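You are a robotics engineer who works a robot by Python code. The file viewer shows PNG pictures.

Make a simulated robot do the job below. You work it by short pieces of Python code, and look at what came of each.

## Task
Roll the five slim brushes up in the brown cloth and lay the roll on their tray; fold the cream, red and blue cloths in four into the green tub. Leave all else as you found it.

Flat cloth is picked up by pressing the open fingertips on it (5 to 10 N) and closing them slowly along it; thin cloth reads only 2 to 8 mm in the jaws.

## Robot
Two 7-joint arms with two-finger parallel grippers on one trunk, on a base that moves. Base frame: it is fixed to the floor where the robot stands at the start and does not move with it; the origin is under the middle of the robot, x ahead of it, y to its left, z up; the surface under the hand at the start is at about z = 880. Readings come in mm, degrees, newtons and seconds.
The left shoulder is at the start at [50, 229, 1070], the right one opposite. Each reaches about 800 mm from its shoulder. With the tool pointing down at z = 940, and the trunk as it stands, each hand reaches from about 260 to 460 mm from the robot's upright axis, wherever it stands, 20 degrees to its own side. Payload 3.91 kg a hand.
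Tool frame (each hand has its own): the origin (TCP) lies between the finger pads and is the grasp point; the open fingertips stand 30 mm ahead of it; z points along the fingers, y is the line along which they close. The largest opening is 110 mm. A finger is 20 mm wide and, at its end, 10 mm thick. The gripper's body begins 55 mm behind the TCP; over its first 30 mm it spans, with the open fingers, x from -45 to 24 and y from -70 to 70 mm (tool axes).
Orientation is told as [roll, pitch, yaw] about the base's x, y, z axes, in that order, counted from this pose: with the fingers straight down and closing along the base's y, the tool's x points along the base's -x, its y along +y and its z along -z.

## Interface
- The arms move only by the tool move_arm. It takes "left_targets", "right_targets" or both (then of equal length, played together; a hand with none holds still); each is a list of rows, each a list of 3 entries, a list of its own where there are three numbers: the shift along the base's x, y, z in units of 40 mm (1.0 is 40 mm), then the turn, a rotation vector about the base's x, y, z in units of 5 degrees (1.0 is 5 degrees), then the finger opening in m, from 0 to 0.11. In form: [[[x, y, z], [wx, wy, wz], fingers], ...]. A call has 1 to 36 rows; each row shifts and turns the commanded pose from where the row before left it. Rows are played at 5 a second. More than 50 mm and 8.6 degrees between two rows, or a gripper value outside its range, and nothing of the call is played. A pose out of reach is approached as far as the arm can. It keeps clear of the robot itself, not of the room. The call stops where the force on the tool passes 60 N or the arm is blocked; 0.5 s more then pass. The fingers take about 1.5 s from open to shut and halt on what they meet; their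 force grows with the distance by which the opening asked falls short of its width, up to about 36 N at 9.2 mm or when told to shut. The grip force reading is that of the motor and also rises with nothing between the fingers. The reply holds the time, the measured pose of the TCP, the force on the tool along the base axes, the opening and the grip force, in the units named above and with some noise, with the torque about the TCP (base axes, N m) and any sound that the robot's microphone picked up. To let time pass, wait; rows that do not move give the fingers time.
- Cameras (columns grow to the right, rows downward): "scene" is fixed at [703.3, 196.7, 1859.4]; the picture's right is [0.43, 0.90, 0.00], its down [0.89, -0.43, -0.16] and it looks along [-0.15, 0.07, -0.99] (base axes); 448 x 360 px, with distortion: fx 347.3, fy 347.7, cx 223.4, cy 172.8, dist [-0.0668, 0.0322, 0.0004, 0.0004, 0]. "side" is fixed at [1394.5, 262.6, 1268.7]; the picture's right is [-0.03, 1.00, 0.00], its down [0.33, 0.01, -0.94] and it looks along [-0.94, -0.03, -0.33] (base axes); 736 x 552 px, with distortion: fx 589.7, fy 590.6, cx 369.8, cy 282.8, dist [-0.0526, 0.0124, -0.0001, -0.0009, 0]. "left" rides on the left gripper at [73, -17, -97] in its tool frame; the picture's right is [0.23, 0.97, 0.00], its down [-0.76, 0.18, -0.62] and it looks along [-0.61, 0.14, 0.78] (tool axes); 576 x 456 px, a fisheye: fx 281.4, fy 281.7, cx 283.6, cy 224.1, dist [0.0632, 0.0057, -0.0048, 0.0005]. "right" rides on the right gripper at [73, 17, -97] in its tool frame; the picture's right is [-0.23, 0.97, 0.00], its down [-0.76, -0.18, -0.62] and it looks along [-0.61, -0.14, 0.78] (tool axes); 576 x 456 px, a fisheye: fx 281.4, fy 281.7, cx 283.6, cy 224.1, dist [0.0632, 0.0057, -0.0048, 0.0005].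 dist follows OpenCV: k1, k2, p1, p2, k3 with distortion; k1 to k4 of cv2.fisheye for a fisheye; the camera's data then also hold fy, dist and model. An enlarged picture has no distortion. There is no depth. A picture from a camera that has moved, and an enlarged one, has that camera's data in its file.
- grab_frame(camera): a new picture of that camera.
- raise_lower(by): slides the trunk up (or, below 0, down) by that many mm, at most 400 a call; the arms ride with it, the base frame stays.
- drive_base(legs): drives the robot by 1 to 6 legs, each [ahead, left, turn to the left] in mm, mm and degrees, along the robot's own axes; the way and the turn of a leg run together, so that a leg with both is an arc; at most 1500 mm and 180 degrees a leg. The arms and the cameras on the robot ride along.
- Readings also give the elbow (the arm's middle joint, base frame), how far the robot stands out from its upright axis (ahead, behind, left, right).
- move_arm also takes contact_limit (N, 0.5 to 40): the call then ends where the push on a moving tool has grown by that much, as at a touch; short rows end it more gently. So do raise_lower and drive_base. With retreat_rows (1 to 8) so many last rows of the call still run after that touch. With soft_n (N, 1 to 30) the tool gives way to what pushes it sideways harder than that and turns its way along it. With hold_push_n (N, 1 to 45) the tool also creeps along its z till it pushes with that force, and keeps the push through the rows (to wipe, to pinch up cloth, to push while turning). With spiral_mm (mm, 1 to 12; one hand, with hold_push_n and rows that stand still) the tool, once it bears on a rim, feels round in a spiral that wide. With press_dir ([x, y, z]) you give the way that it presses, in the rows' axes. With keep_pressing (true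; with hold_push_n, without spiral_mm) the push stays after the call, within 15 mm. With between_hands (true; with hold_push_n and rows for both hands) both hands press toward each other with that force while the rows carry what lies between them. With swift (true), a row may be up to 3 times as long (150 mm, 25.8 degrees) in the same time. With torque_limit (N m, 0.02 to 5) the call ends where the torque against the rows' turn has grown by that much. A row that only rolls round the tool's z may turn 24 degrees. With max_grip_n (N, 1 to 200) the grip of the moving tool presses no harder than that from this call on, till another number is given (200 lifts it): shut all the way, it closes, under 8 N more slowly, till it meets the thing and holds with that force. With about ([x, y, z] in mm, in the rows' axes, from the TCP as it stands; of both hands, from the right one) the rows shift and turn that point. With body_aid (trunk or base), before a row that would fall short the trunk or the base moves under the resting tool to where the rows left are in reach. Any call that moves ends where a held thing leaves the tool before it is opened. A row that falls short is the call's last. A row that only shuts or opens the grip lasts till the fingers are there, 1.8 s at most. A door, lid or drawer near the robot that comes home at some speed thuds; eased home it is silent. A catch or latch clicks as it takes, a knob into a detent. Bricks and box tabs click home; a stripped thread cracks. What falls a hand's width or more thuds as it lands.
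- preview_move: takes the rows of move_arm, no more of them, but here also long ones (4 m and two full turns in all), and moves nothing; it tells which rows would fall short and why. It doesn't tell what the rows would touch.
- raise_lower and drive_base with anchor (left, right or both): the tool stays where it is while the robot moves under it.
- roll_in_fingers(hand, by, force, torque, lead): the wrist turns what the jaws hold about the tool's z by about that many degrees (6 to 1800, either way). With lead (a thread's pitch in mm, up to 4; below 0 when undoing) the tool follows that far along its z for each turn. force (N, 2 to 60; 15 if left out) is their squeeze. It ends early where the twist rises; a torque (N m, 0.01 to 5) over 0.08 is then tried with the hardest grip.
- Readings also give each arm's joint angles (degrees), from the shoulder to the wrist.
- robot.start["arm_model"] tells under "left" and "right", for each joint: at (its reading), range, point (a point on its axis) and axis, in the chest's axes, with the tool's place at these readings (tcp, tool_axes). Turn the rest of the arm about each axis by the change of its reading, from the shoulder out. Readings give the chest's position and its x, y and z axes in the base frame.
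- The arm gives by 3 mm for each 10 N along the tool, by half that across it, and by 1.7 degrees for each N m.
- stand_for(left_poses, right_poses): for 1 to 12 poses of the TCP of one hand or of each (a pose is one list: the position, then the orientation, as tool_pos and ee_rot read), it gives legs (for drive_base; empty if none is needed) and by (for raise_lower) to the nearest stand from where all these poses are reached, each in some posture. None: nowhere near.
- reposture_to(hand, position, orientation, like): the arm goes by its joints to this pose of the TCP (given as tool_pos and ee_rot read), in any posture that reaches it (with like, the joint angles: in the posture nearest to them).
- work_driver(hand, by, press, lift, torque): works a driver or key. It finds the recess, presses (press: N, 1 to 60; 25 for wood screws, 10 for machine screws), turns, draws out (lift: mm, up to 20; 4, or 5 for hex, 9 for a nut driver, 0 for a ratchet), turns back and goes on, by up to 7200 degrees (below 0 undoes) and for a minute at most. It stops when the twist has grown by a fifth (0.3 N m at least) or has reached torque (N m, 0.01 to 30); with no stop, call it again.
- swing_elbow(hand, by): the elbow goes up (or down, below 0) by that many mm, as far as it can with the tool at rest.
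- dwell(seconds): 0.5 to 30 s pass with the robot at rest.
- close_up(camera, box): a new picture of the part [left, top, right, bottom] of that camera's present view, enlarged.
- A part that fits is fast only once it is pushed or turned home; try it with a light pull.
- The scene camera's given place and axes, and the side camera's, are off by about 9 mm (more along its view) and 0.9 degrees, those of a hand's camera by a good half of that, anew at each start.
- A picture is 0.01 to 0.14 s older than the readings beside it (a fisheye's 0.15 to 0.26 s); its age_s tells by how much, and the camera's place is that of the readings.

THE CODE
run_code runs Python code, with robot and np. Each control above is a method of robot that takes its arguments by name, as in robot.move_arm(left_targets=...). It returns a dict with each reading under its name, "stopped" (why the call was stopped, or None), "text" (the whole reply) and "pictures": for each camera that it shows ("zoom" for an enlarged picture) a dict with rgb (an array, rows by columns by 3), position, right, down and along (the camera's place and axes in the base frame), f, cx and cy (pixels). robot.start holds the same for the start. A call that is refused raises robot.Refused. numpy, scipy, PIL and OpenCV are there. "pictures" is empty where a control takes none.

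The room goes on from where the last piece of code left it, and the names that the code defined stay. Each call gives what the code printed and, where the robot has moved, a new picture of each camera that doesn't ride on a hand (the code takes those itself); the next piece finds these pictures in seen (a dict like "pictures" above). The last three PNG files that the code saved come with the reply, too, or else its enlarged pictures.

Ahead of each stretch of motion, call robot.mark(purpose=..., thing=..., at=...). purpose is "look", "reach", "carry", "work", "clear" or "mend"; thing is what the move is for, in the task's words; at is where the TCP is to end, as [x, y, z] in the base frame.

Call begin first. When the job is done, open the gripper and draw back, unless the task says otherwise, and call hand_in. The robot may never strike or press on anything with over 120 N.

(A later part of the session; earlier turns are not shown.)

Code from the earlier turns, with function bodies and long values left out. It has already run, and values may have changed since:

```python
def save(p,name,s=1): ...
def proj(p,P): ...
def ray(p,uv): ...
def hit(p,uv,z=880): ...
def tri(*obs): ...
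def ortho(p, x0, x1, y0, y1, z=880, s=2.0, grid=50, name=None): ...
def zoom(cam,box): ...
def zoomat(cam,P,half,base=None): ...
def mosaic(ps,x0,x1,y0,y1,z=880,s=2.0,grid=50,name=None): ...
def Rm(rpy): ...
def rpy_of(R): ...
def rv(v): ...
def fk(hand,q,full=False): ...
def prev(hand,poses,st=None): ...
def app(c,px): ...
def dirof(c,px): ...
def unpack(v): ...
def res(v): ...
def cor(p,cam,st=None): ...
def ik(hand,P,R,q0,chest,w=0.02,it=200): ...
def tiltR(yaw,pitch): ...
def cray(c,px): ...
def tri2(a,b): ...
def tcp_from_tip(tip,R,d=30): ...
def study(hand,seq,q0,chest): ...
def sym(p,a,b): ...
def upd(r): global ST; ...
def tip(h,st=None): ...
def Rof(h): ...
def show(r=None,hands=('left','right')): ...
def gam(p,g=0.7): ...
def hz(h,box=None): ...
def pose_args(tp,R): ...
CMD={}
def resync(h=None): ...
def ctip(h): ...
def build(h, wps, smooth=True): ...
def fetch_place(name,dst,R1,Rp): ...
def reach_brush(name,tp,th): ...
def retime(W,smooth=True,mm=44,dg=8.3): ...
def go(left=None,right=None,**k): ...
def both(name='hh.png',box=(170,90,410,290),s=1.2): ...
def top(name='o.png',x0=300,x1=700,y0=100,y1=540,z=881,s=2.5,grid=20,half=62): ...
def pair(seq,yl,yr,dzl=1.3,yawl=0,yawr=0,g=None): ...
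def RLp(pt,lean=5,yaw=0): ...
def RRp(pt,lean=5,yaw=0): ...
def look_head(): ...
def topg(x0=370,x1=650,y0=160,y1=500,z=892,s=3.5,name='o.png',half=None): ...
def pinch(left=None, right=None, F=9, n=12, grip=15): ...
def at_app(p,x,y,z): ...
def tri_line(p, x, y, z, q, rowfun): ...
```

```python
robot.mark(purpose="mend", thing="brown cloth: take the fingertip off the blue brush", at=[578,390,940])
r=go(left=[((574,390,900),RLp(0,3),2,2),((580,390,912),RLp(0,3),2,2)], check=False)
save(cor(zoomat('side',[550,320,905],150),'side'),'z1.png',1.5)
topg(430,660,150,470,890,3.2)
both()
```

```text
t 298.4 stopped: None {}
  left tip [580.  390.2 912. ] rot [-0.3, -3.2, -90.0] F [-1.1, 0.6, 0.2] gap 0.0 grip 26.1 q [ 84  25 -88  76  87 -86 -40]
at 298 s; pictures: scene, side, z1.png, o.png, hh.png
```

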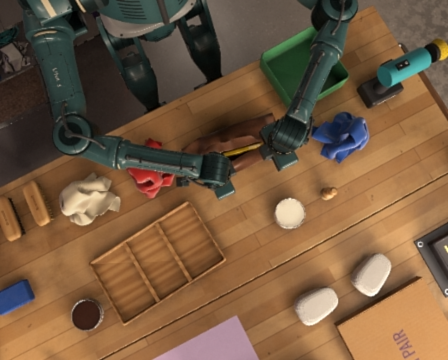

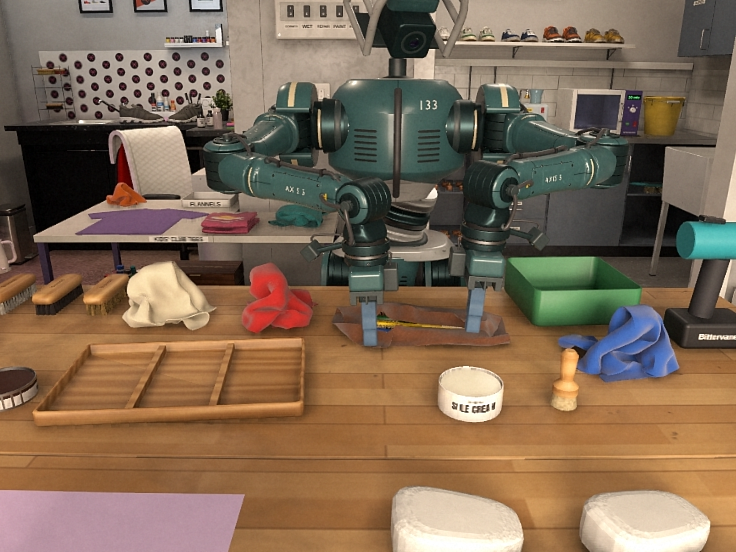

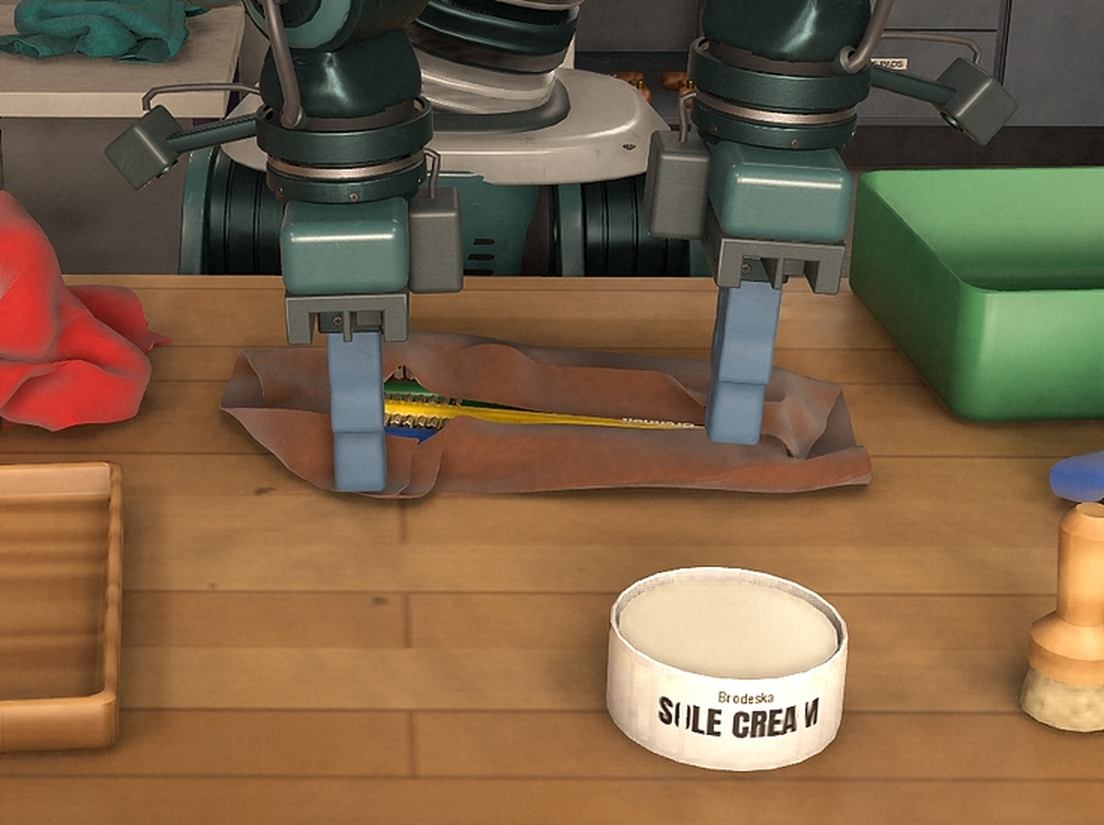

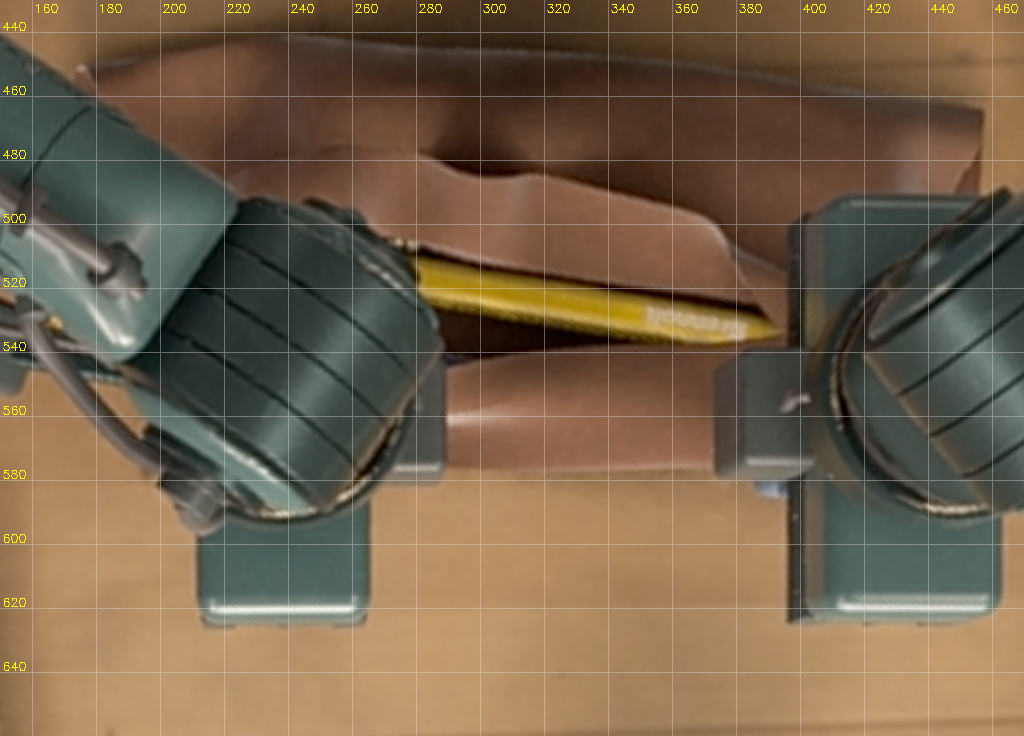

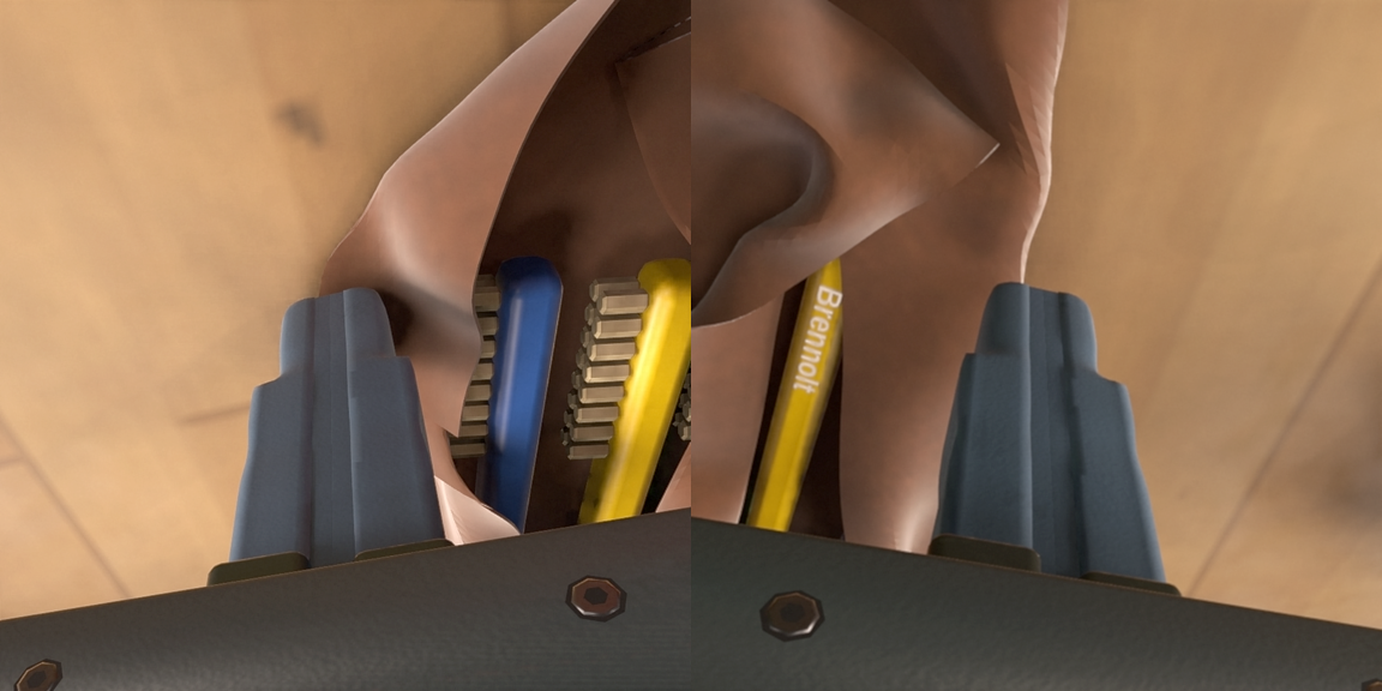

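```python
pr=hz('right'); pl=hz('left')
mosaic([pr],470,640,150,300,884,5,True,'m1.png')
mosaic([pl],470,640,340,480,892,5,True,'m2.png')
save(pr,'z1.png',1.8)
```

```text
at 298 s; pictures: m1.png, m2.png, z1.png
```

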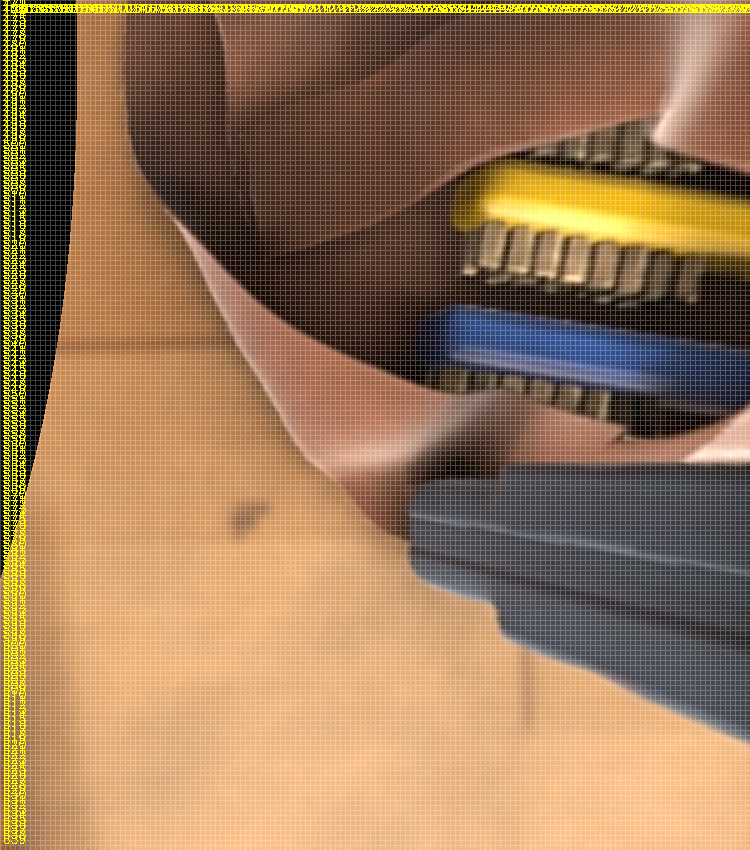

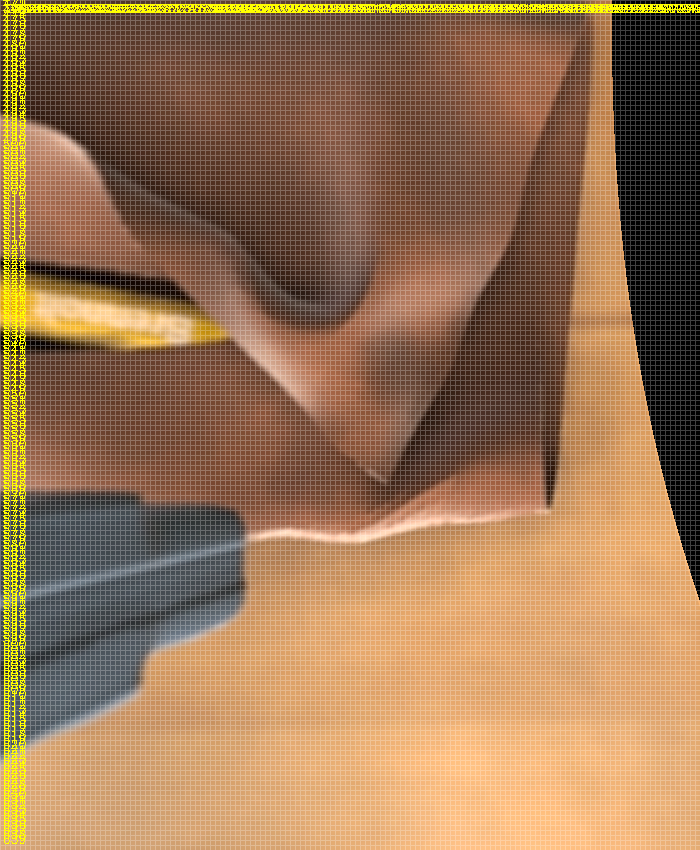

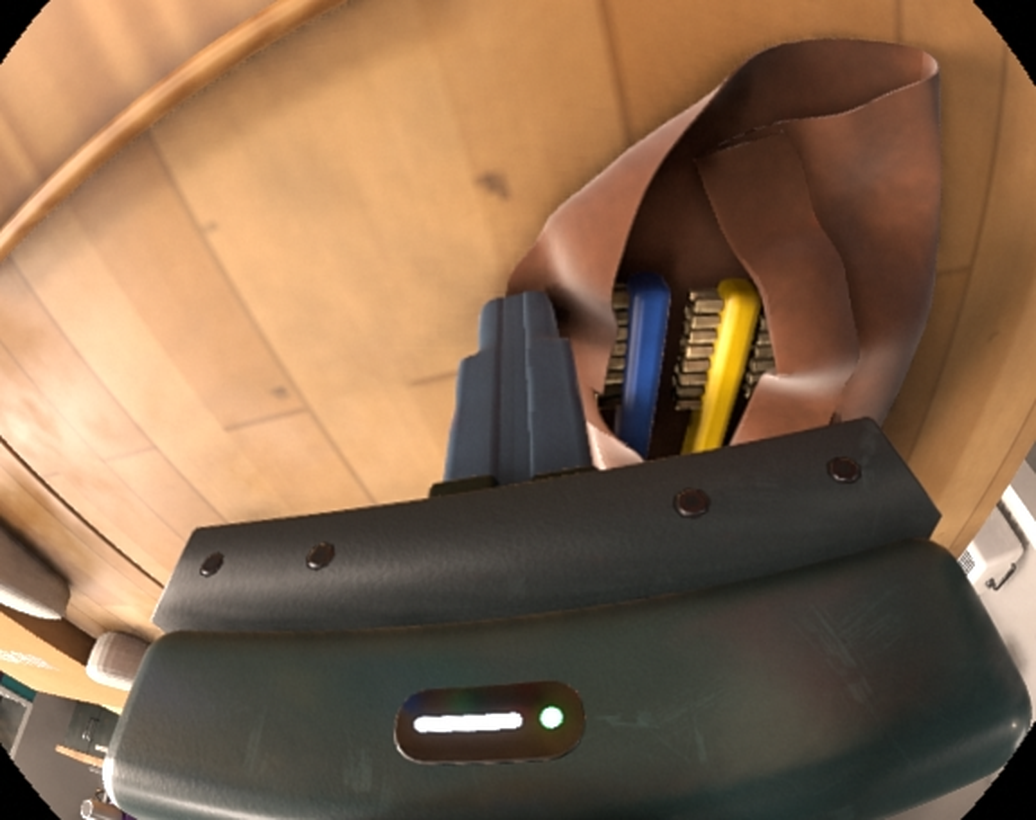

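```python
resync(); CMD['left'][2]=2; CMD['right'][2]=2
robot.mark(purpose="mend", thing="brown cloth: sweep the far flap open at both ends", at=[530,330,915])
r=go(left=[((560,425,917),RLp(0,1),2,3),((532,443,908),RLp(0,0),2,3),((528,444,892),RLp(0,0),2,2)],
     right=[((568,236,910),RRp(0,1),2,3),((532,218,912),RRp(0,0),2,3),((527,218,892),RRp(0,0),2,2)])
r=go(left=[((528,444,885.5),None,2,2)], right=[((527,218,883.5),None,2,2)], contact_limit=3, check=False)
save(cor(zoomat('side',[550,320,905],150),'side'),'z1.png',1.5)
both()
```

```text
t 301.2 stopped: None {}
  left tip [528.3 444.3 892.2] rot [0.2, 0.1, -89.9] F [-1.0, 0.1, 0.7] gap 0.0 grip 26.1 q [ 84  37 -91  93  85 -85 -34]
  right tip [525.4 217.  892.5] rot [0.0, 0.1, 89.9] F [0.3, -0.5, 0.0] gap 0.0 grip 25.9 q [ 84  22 -92  86  85 -86 -25]
t 302.1 stopped: None {}
  left tip [528.5 444.5 885.7] rot [0.2, 0.1, -89.9] F [-1.0, 0.1, 0.4] gap 0.0 grip 26.1 q [ 83  37 -92  93  84 -85 -34]
  right tip [525.7 217.4 884.6] rot [0.0, 0.1, 89.9] F [-0.3, -0.2, 0.0] gap 0.0 grip 25.7 q [ 83  22 -92  86  84 -85 -25]
at 302 s; pictures: scene, side, z1.png, hh.png
```

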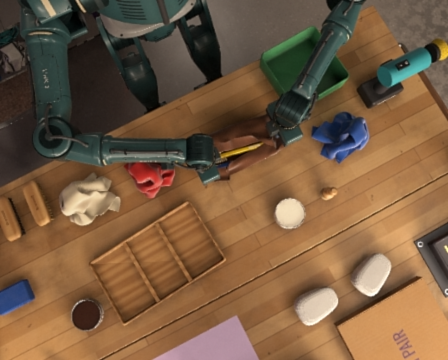

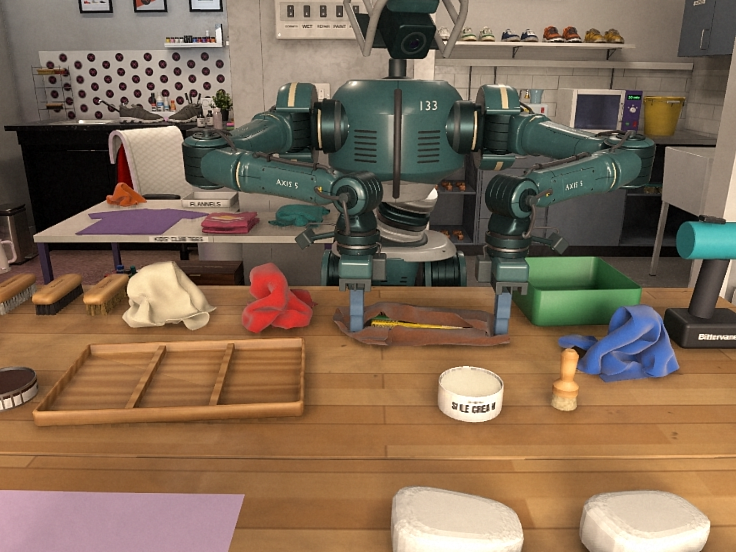

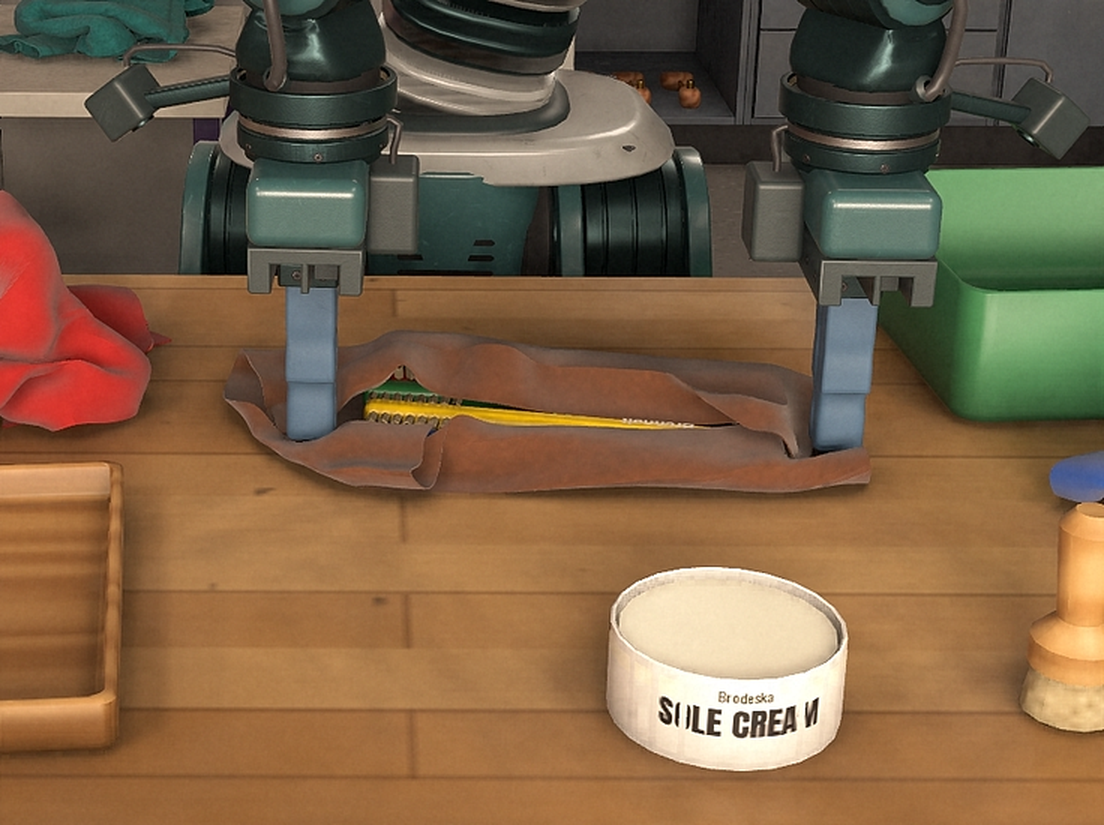

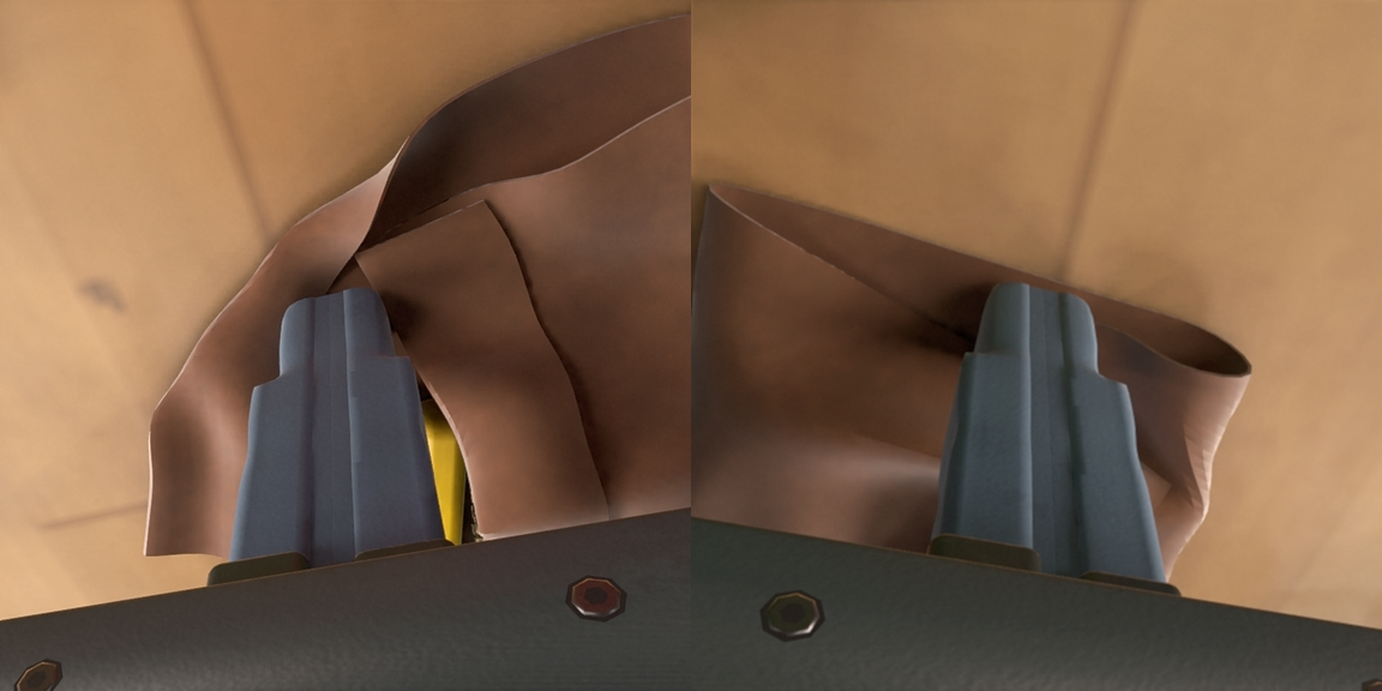

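```python
robot.mark(purpose="mend", thing="brown cloth: sweep the far flap open", at=[610,320,914])
r=go(left=[((538,444,884.8),RLp(0,0),2,2),((605,445,884.5),RLp(-3,0),2,8)], right=[((535,213,882.3),RRp(0,0),2,2),((600,188,882),RRp(-3,0),2,8)], contact_limit=7)
save(cor(zoomat('side',[560,320,905],160),'side'),'z1.png',1.5)
topg(430,660,150,470,890,3.2)
both()
```

```text
t 305.9 stopped: None {}
  left tip [605.6 445.  884.3] rot [3.3, 0.2, -90.0] F [-1.1, 0.0, 0.2] gap 0.0 grip 26.9 q [ 84  29 -91  73  83 -82 -45]
  right tip [598.5 187.8 882.9] rot [-3.0, -0.1, 90.0] F [-0.2, -0.3, -0.3] gap 0.0 grip 25.5 q [ 84  19 -92  70  83 -82 -38]
at 306 s; pictures: scene, side, z1.png, o.png, hh.png
```

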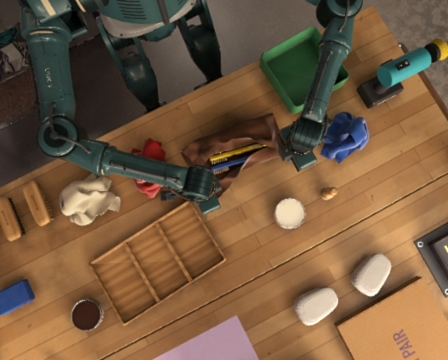

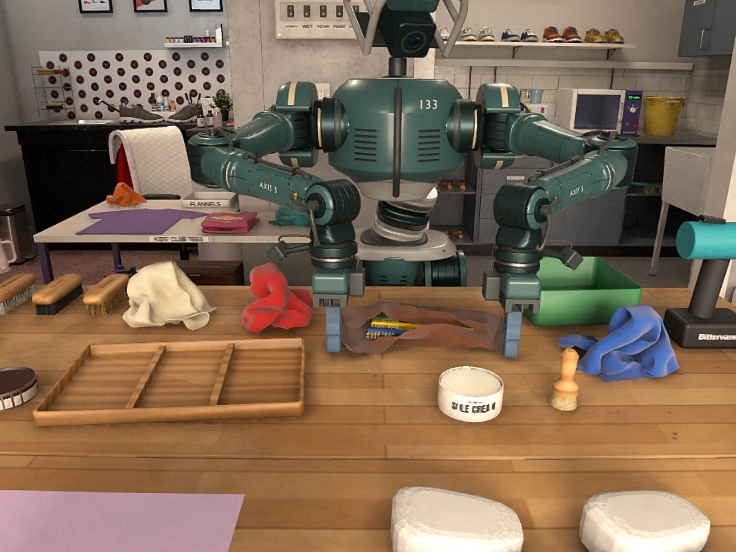

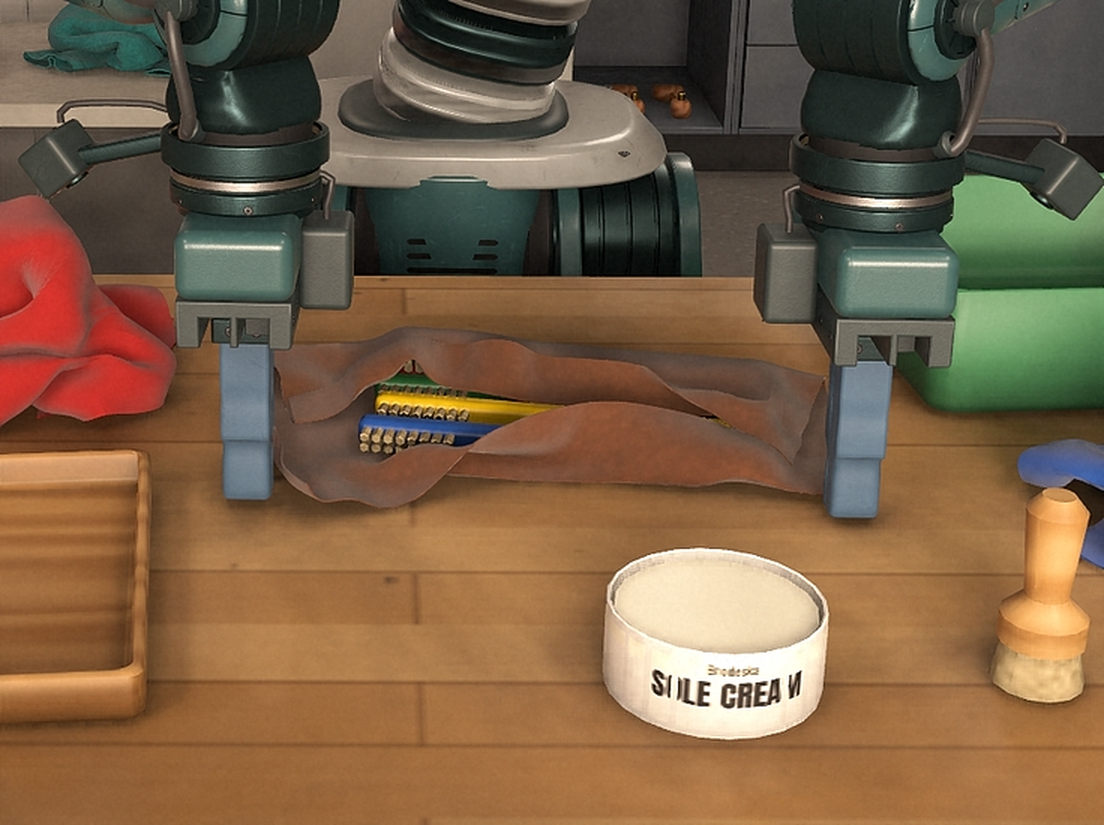

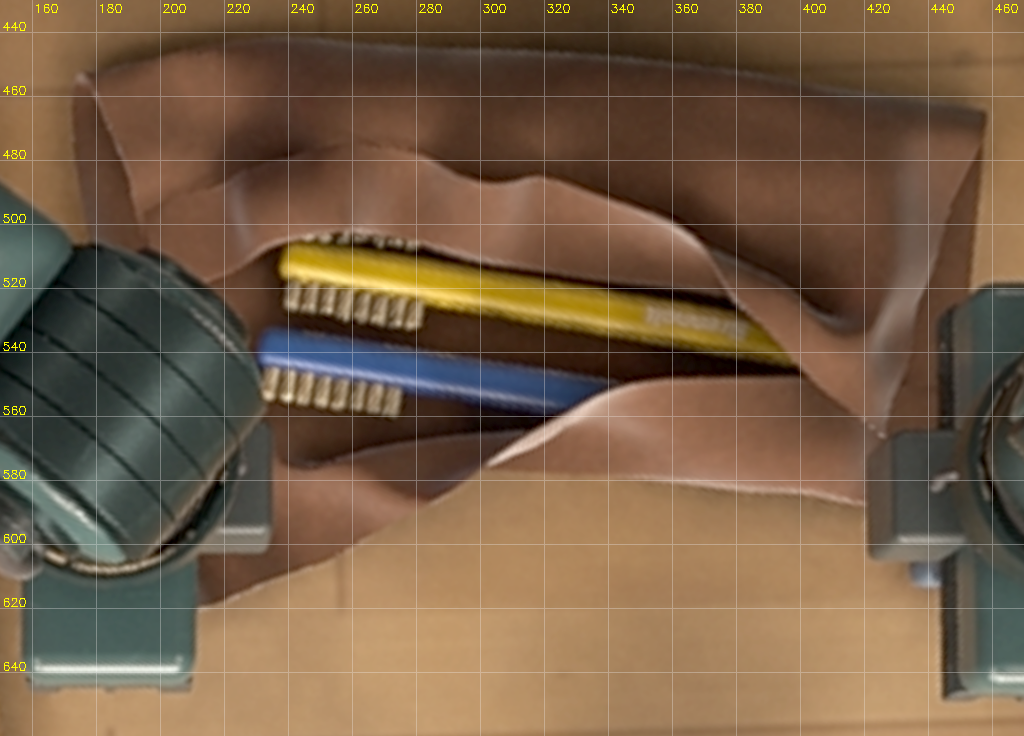

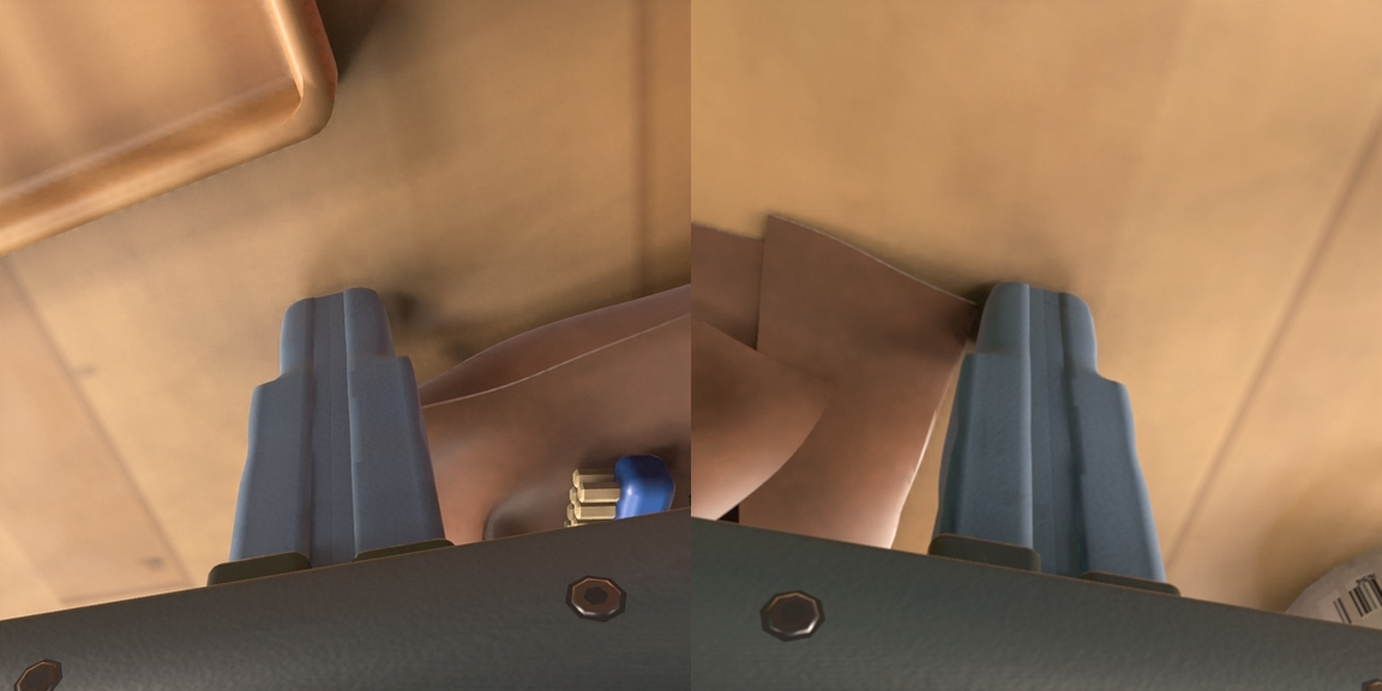

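```python
robot.mark(purpose="mend", thing="brown cloth: get inside the standing part of the flap", at=[570,322,935])
r=go(left=[((606,440,905),RLp(-3,0),2,2),((585,370,935),RLp(0,3),2,4),((556,322,925),RLp(0,5),2,4),((556,318,905),RLp(0,5),2,3)],
     right=[((600,186,905),RRp(-3,0),2,2),((606,196,925),RRp(-3,3),2,4),((608,206,922),RRp(-3,5),2,4),((608,208,912),RRp(-3,5),2,3)])
save(cor(zoomat('side',[560,320,905],160),'side'),'z1.png',1.5)
pr=hz('right'); pl=hz('left')
mosaic([pr],500,660,150,300,884,5,20,'m1.png')
both()
```

```text
t 308.9 stopped: None {}
  left tip [556.4 318.  905. ] rot [0.4, -4.7, -89.7] F [-1.0, 0.3, 0.4] gap 0.0 grip 26.7 q [ 84  18 -89  78  87 -84 -30]
  right tip [606.6 207.2 912.7] rot [-2.9, -4.6, 89.9] F [-0.1, 0.0, -0.4] gap 0.0 grip 26.3 q [ 85  18 -88  68  86 -83 -40]
at 309 s; pictures: scene, side, z1.png, m1.png, hh.png
```

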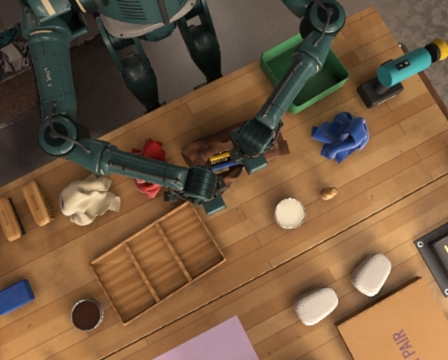

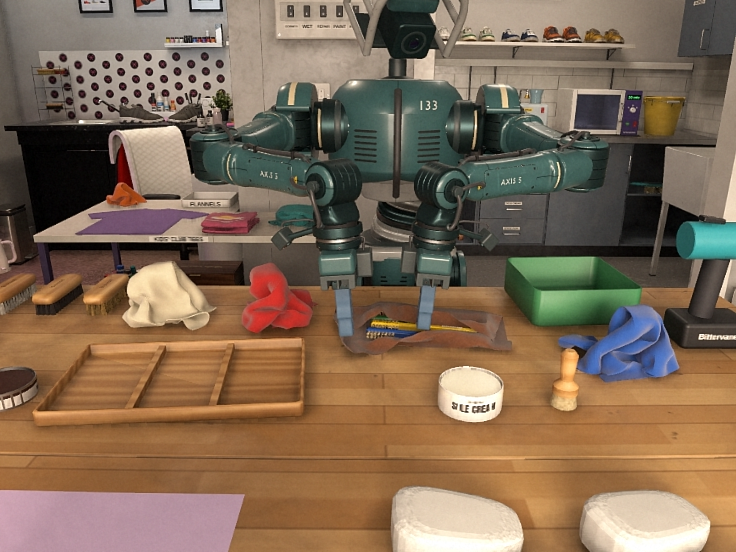

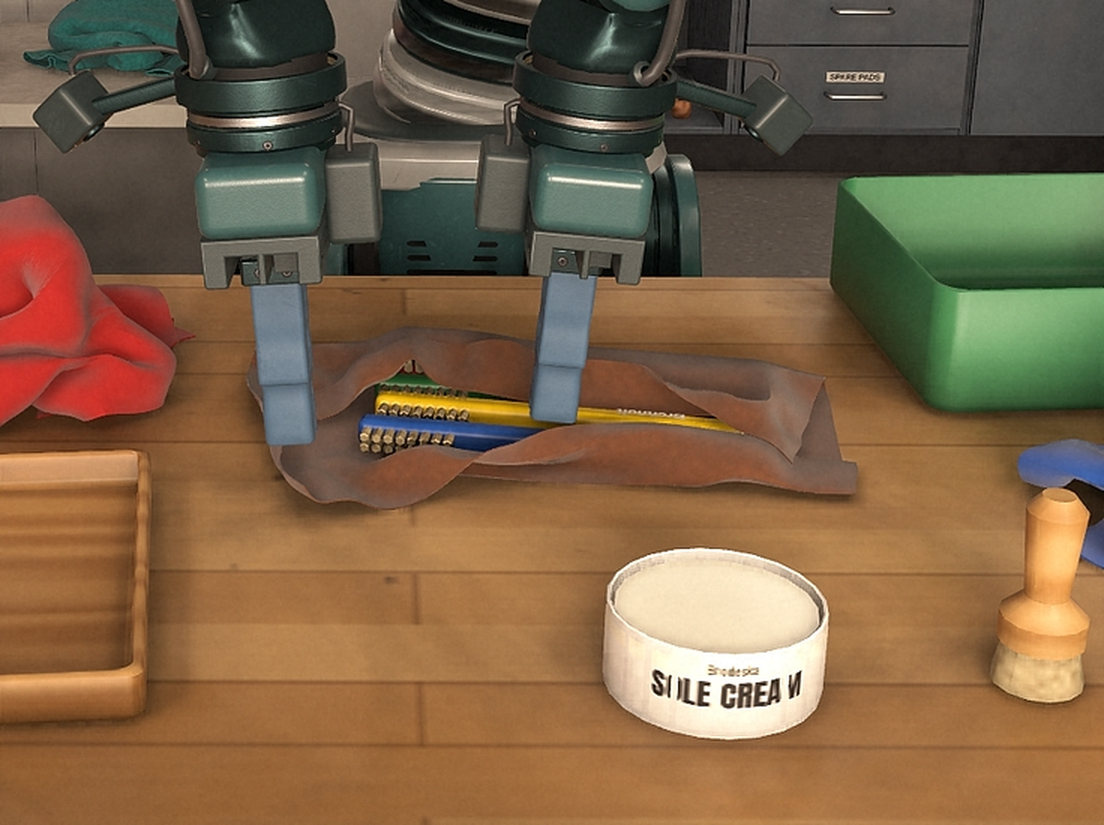

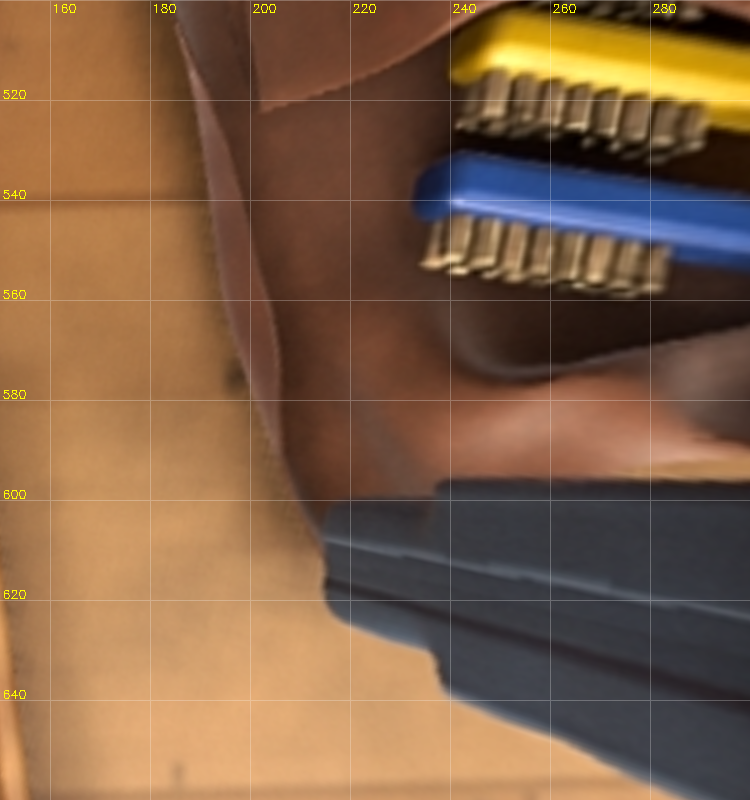

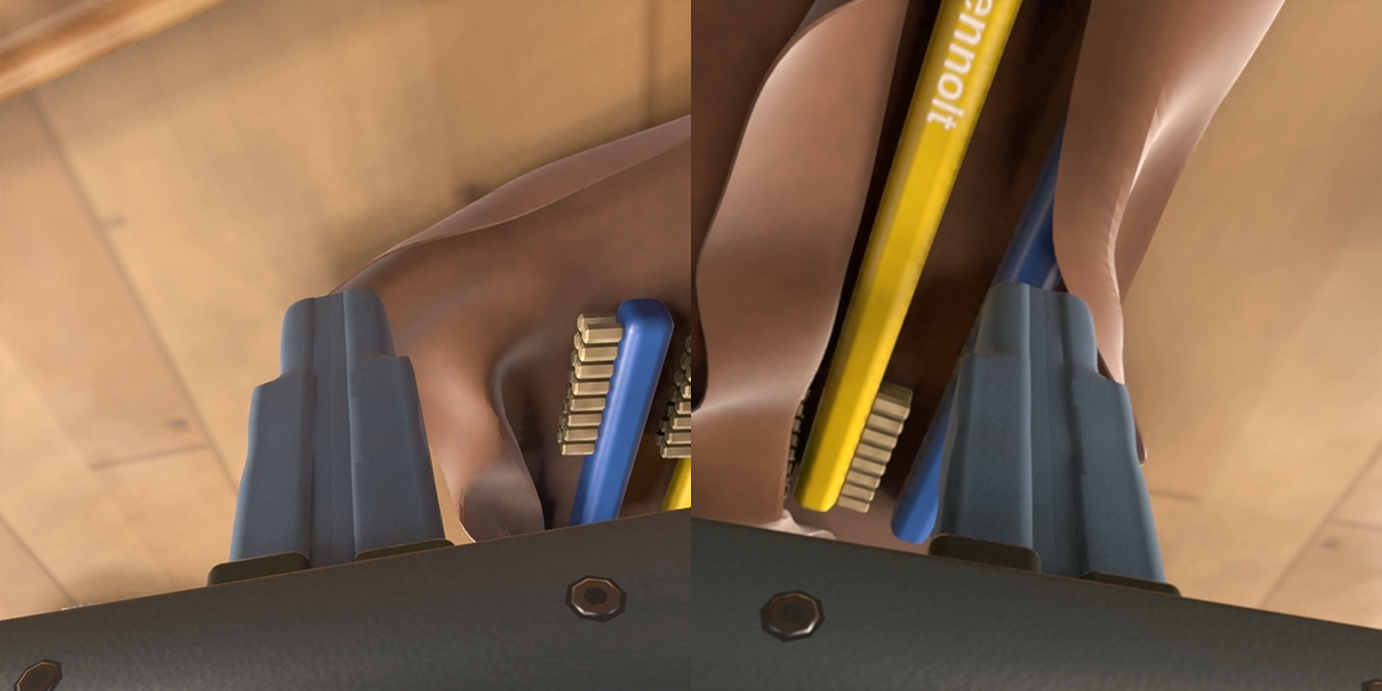

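```python
robot.mark(purpose="mend", thing="brown cloth: run the far flap open along its length", at=[612,322,915])
r=go(left=[((578,320,901),RLp(0,5),2,3),((597,326,890),RLp(-2,5),2,3),((603,350,886.5),RLp(-3,3),2,3),((606,405,886),RLp(-3,1),2,6),((612,452,886),RLp(-3,0),2,5)],
     right=[((600,214,905),RRp(-3,5),2,3),((596,218,888),RRp(-3,4),2,3),((598,216,882),RRp(-3,1),2,3),((612,194,881),RRp(-3,0),2,6),((620,182,881),RRp(-3,0),2,5)], contact_limit=7)
save(cor(zoomat('side',[560,320,905],160),'side'),'z1.png',1.5)
topg(430,660,150,470,890,3.2)
both()
```

```text
t 316.1 stopped: None {}
  left tip [612.3 452.4 886.3] rot [3.2, 0.3, -90.1] F [-0.7, 0.0, 0.1] gap 0.0 grip 26.4 q [ 83  29 -90  71  83 -83 -47]
  right tip [618.7 180.7 882.2] rot [-2.9, 0.0, 90.0] F [-0.1, -0.1, 0.0] gap 0.0 grip 25.0 q [ 83  17 -90  64  83 -83 -43]
at 316 s; pictures: scene, side, z1.png, o.png, hh.png
```

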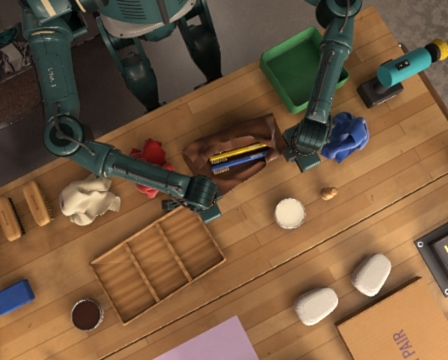

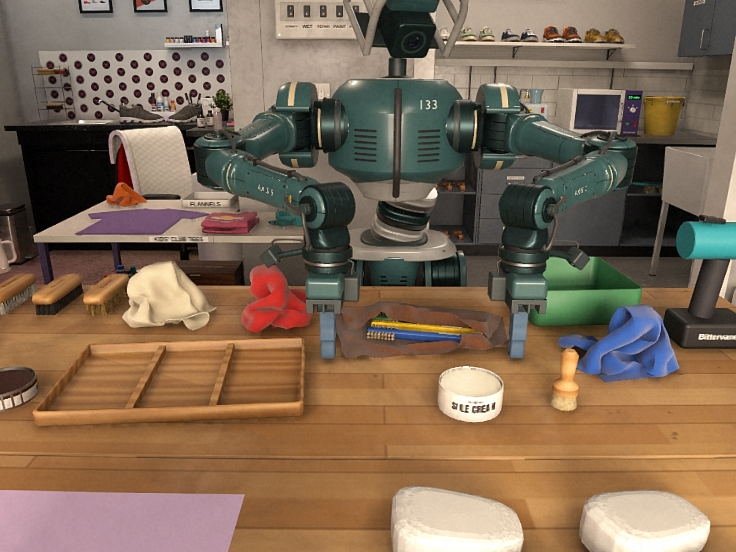

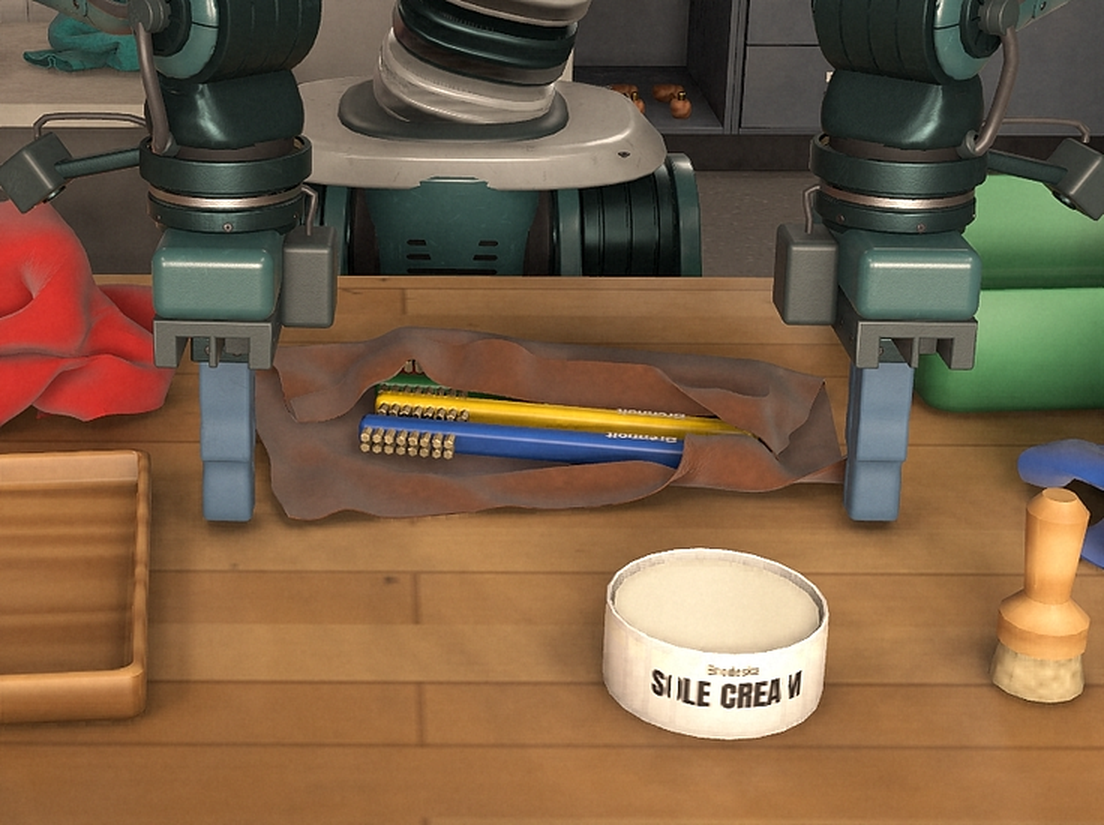

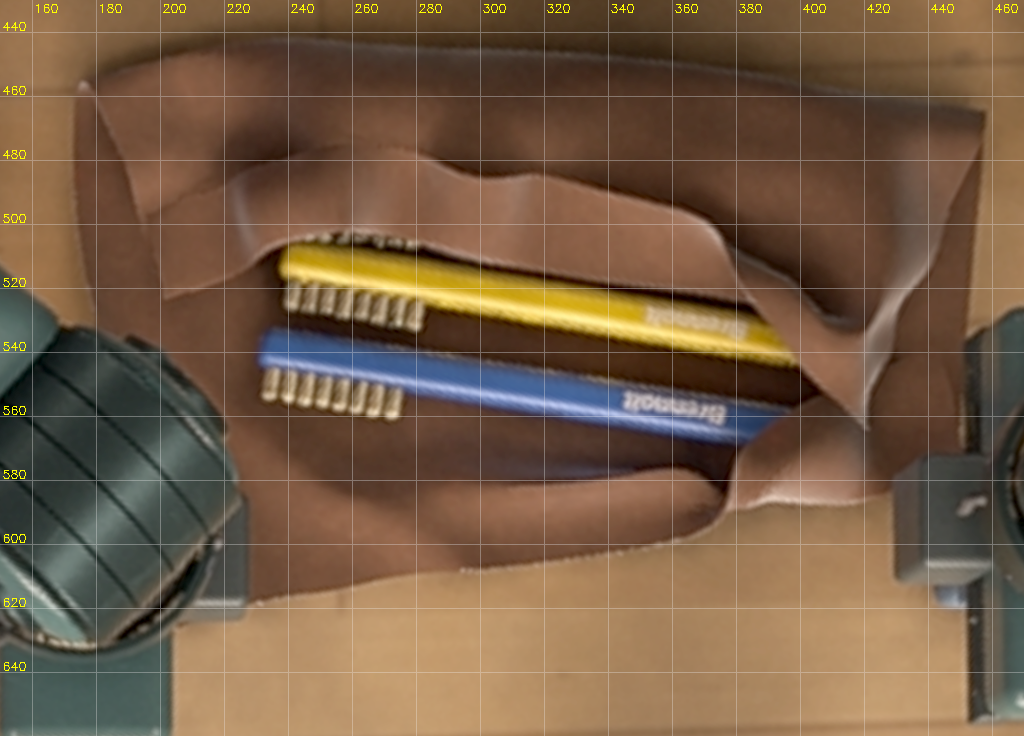

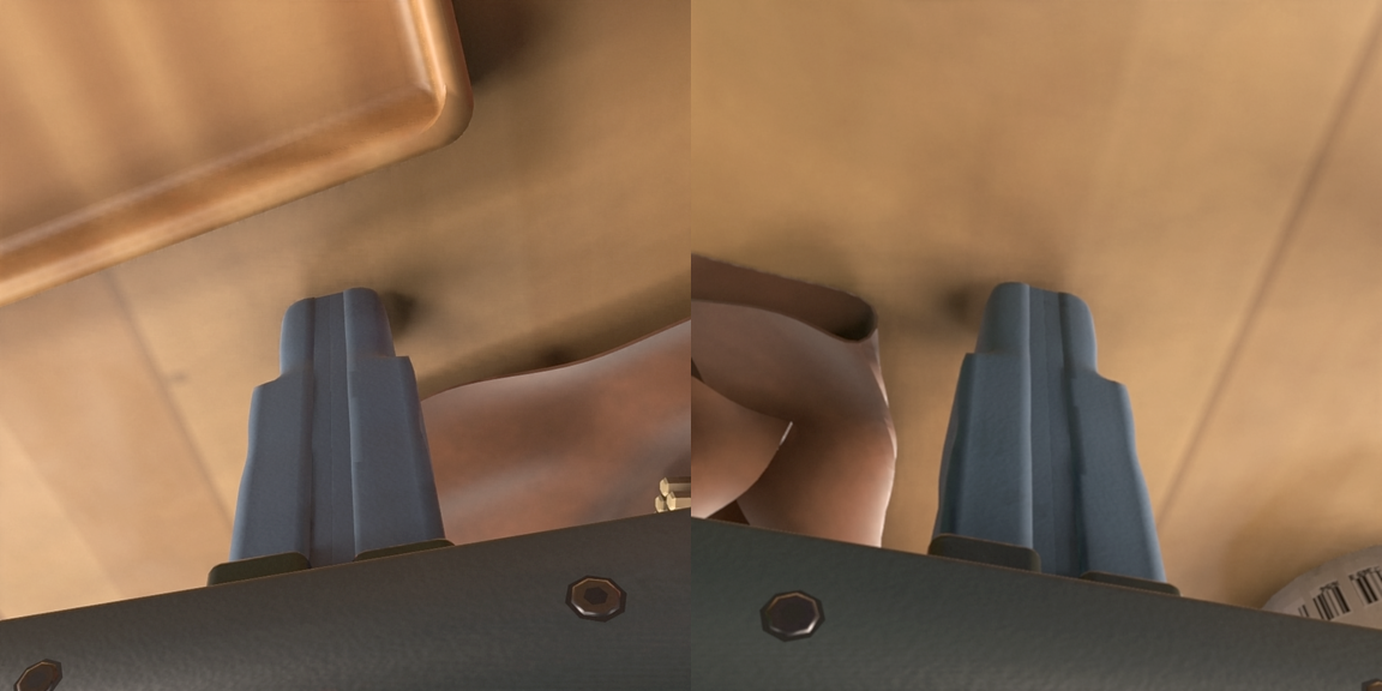

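```python
robot.mark(purpose="mend", thing="brown cloth: push the last corner of the flap open", at=[618,425,915])
r=go(left=[((612,445,905),RLp(-3,0),2,2),((588,385,920),RLp(0,0),2,4),((578,368,908),RLp(0,0),2,2),((580,372,892),RLp(0,0),2,2)],
     right=[((612,183,905),RRp(-3,0),2,2),((570,200,935),RRp(0,0),12,4),((545,210,945),RRp(0,0),24,2),((530,214,950),RRp(0,0),34,2)])
r=go(left=[((583,388,888),None,2,2),((598,405,886.5),RLp(-2,0),2,3),((618,422,885.5),RLp(-3,0),2,3)], contact_limit=6)
save(cor(zoomat('side',[560,320,905],160),'side'),'z1.png',1.5)
topg(430,660,150,470,890,3.2)
both()
```

```text
t 318.5 stopped: None {}
  left tip [580.5 372.2 892.8] rot [0.5, 0.1, -90.0] F [-0.8, 0.3, 1.1] gap 0.0 grip 26.0 q [ 84  21 -91  74  85 -86 -37]
  right tip [528.2 212.6 950.5] rot [-0.2, 0.1, 89.7] F [-0.1, 0.0, -0.2] gap 33.7 grip 0.1 q [ 89  22 -88  87  89 -92 -25]
t 321.6 stopped: None {}
  left tip [618.3 422.4 885.3] rot [3.1, -0.2, -89.9] F [-1.0, 0.2, 0.4] gap 0.0 grip 26.6 q [ 84  24 -91  68  84 -82 -46]
at 322 s; pictures: scene, side, z1.png, o.png, hh.png
```

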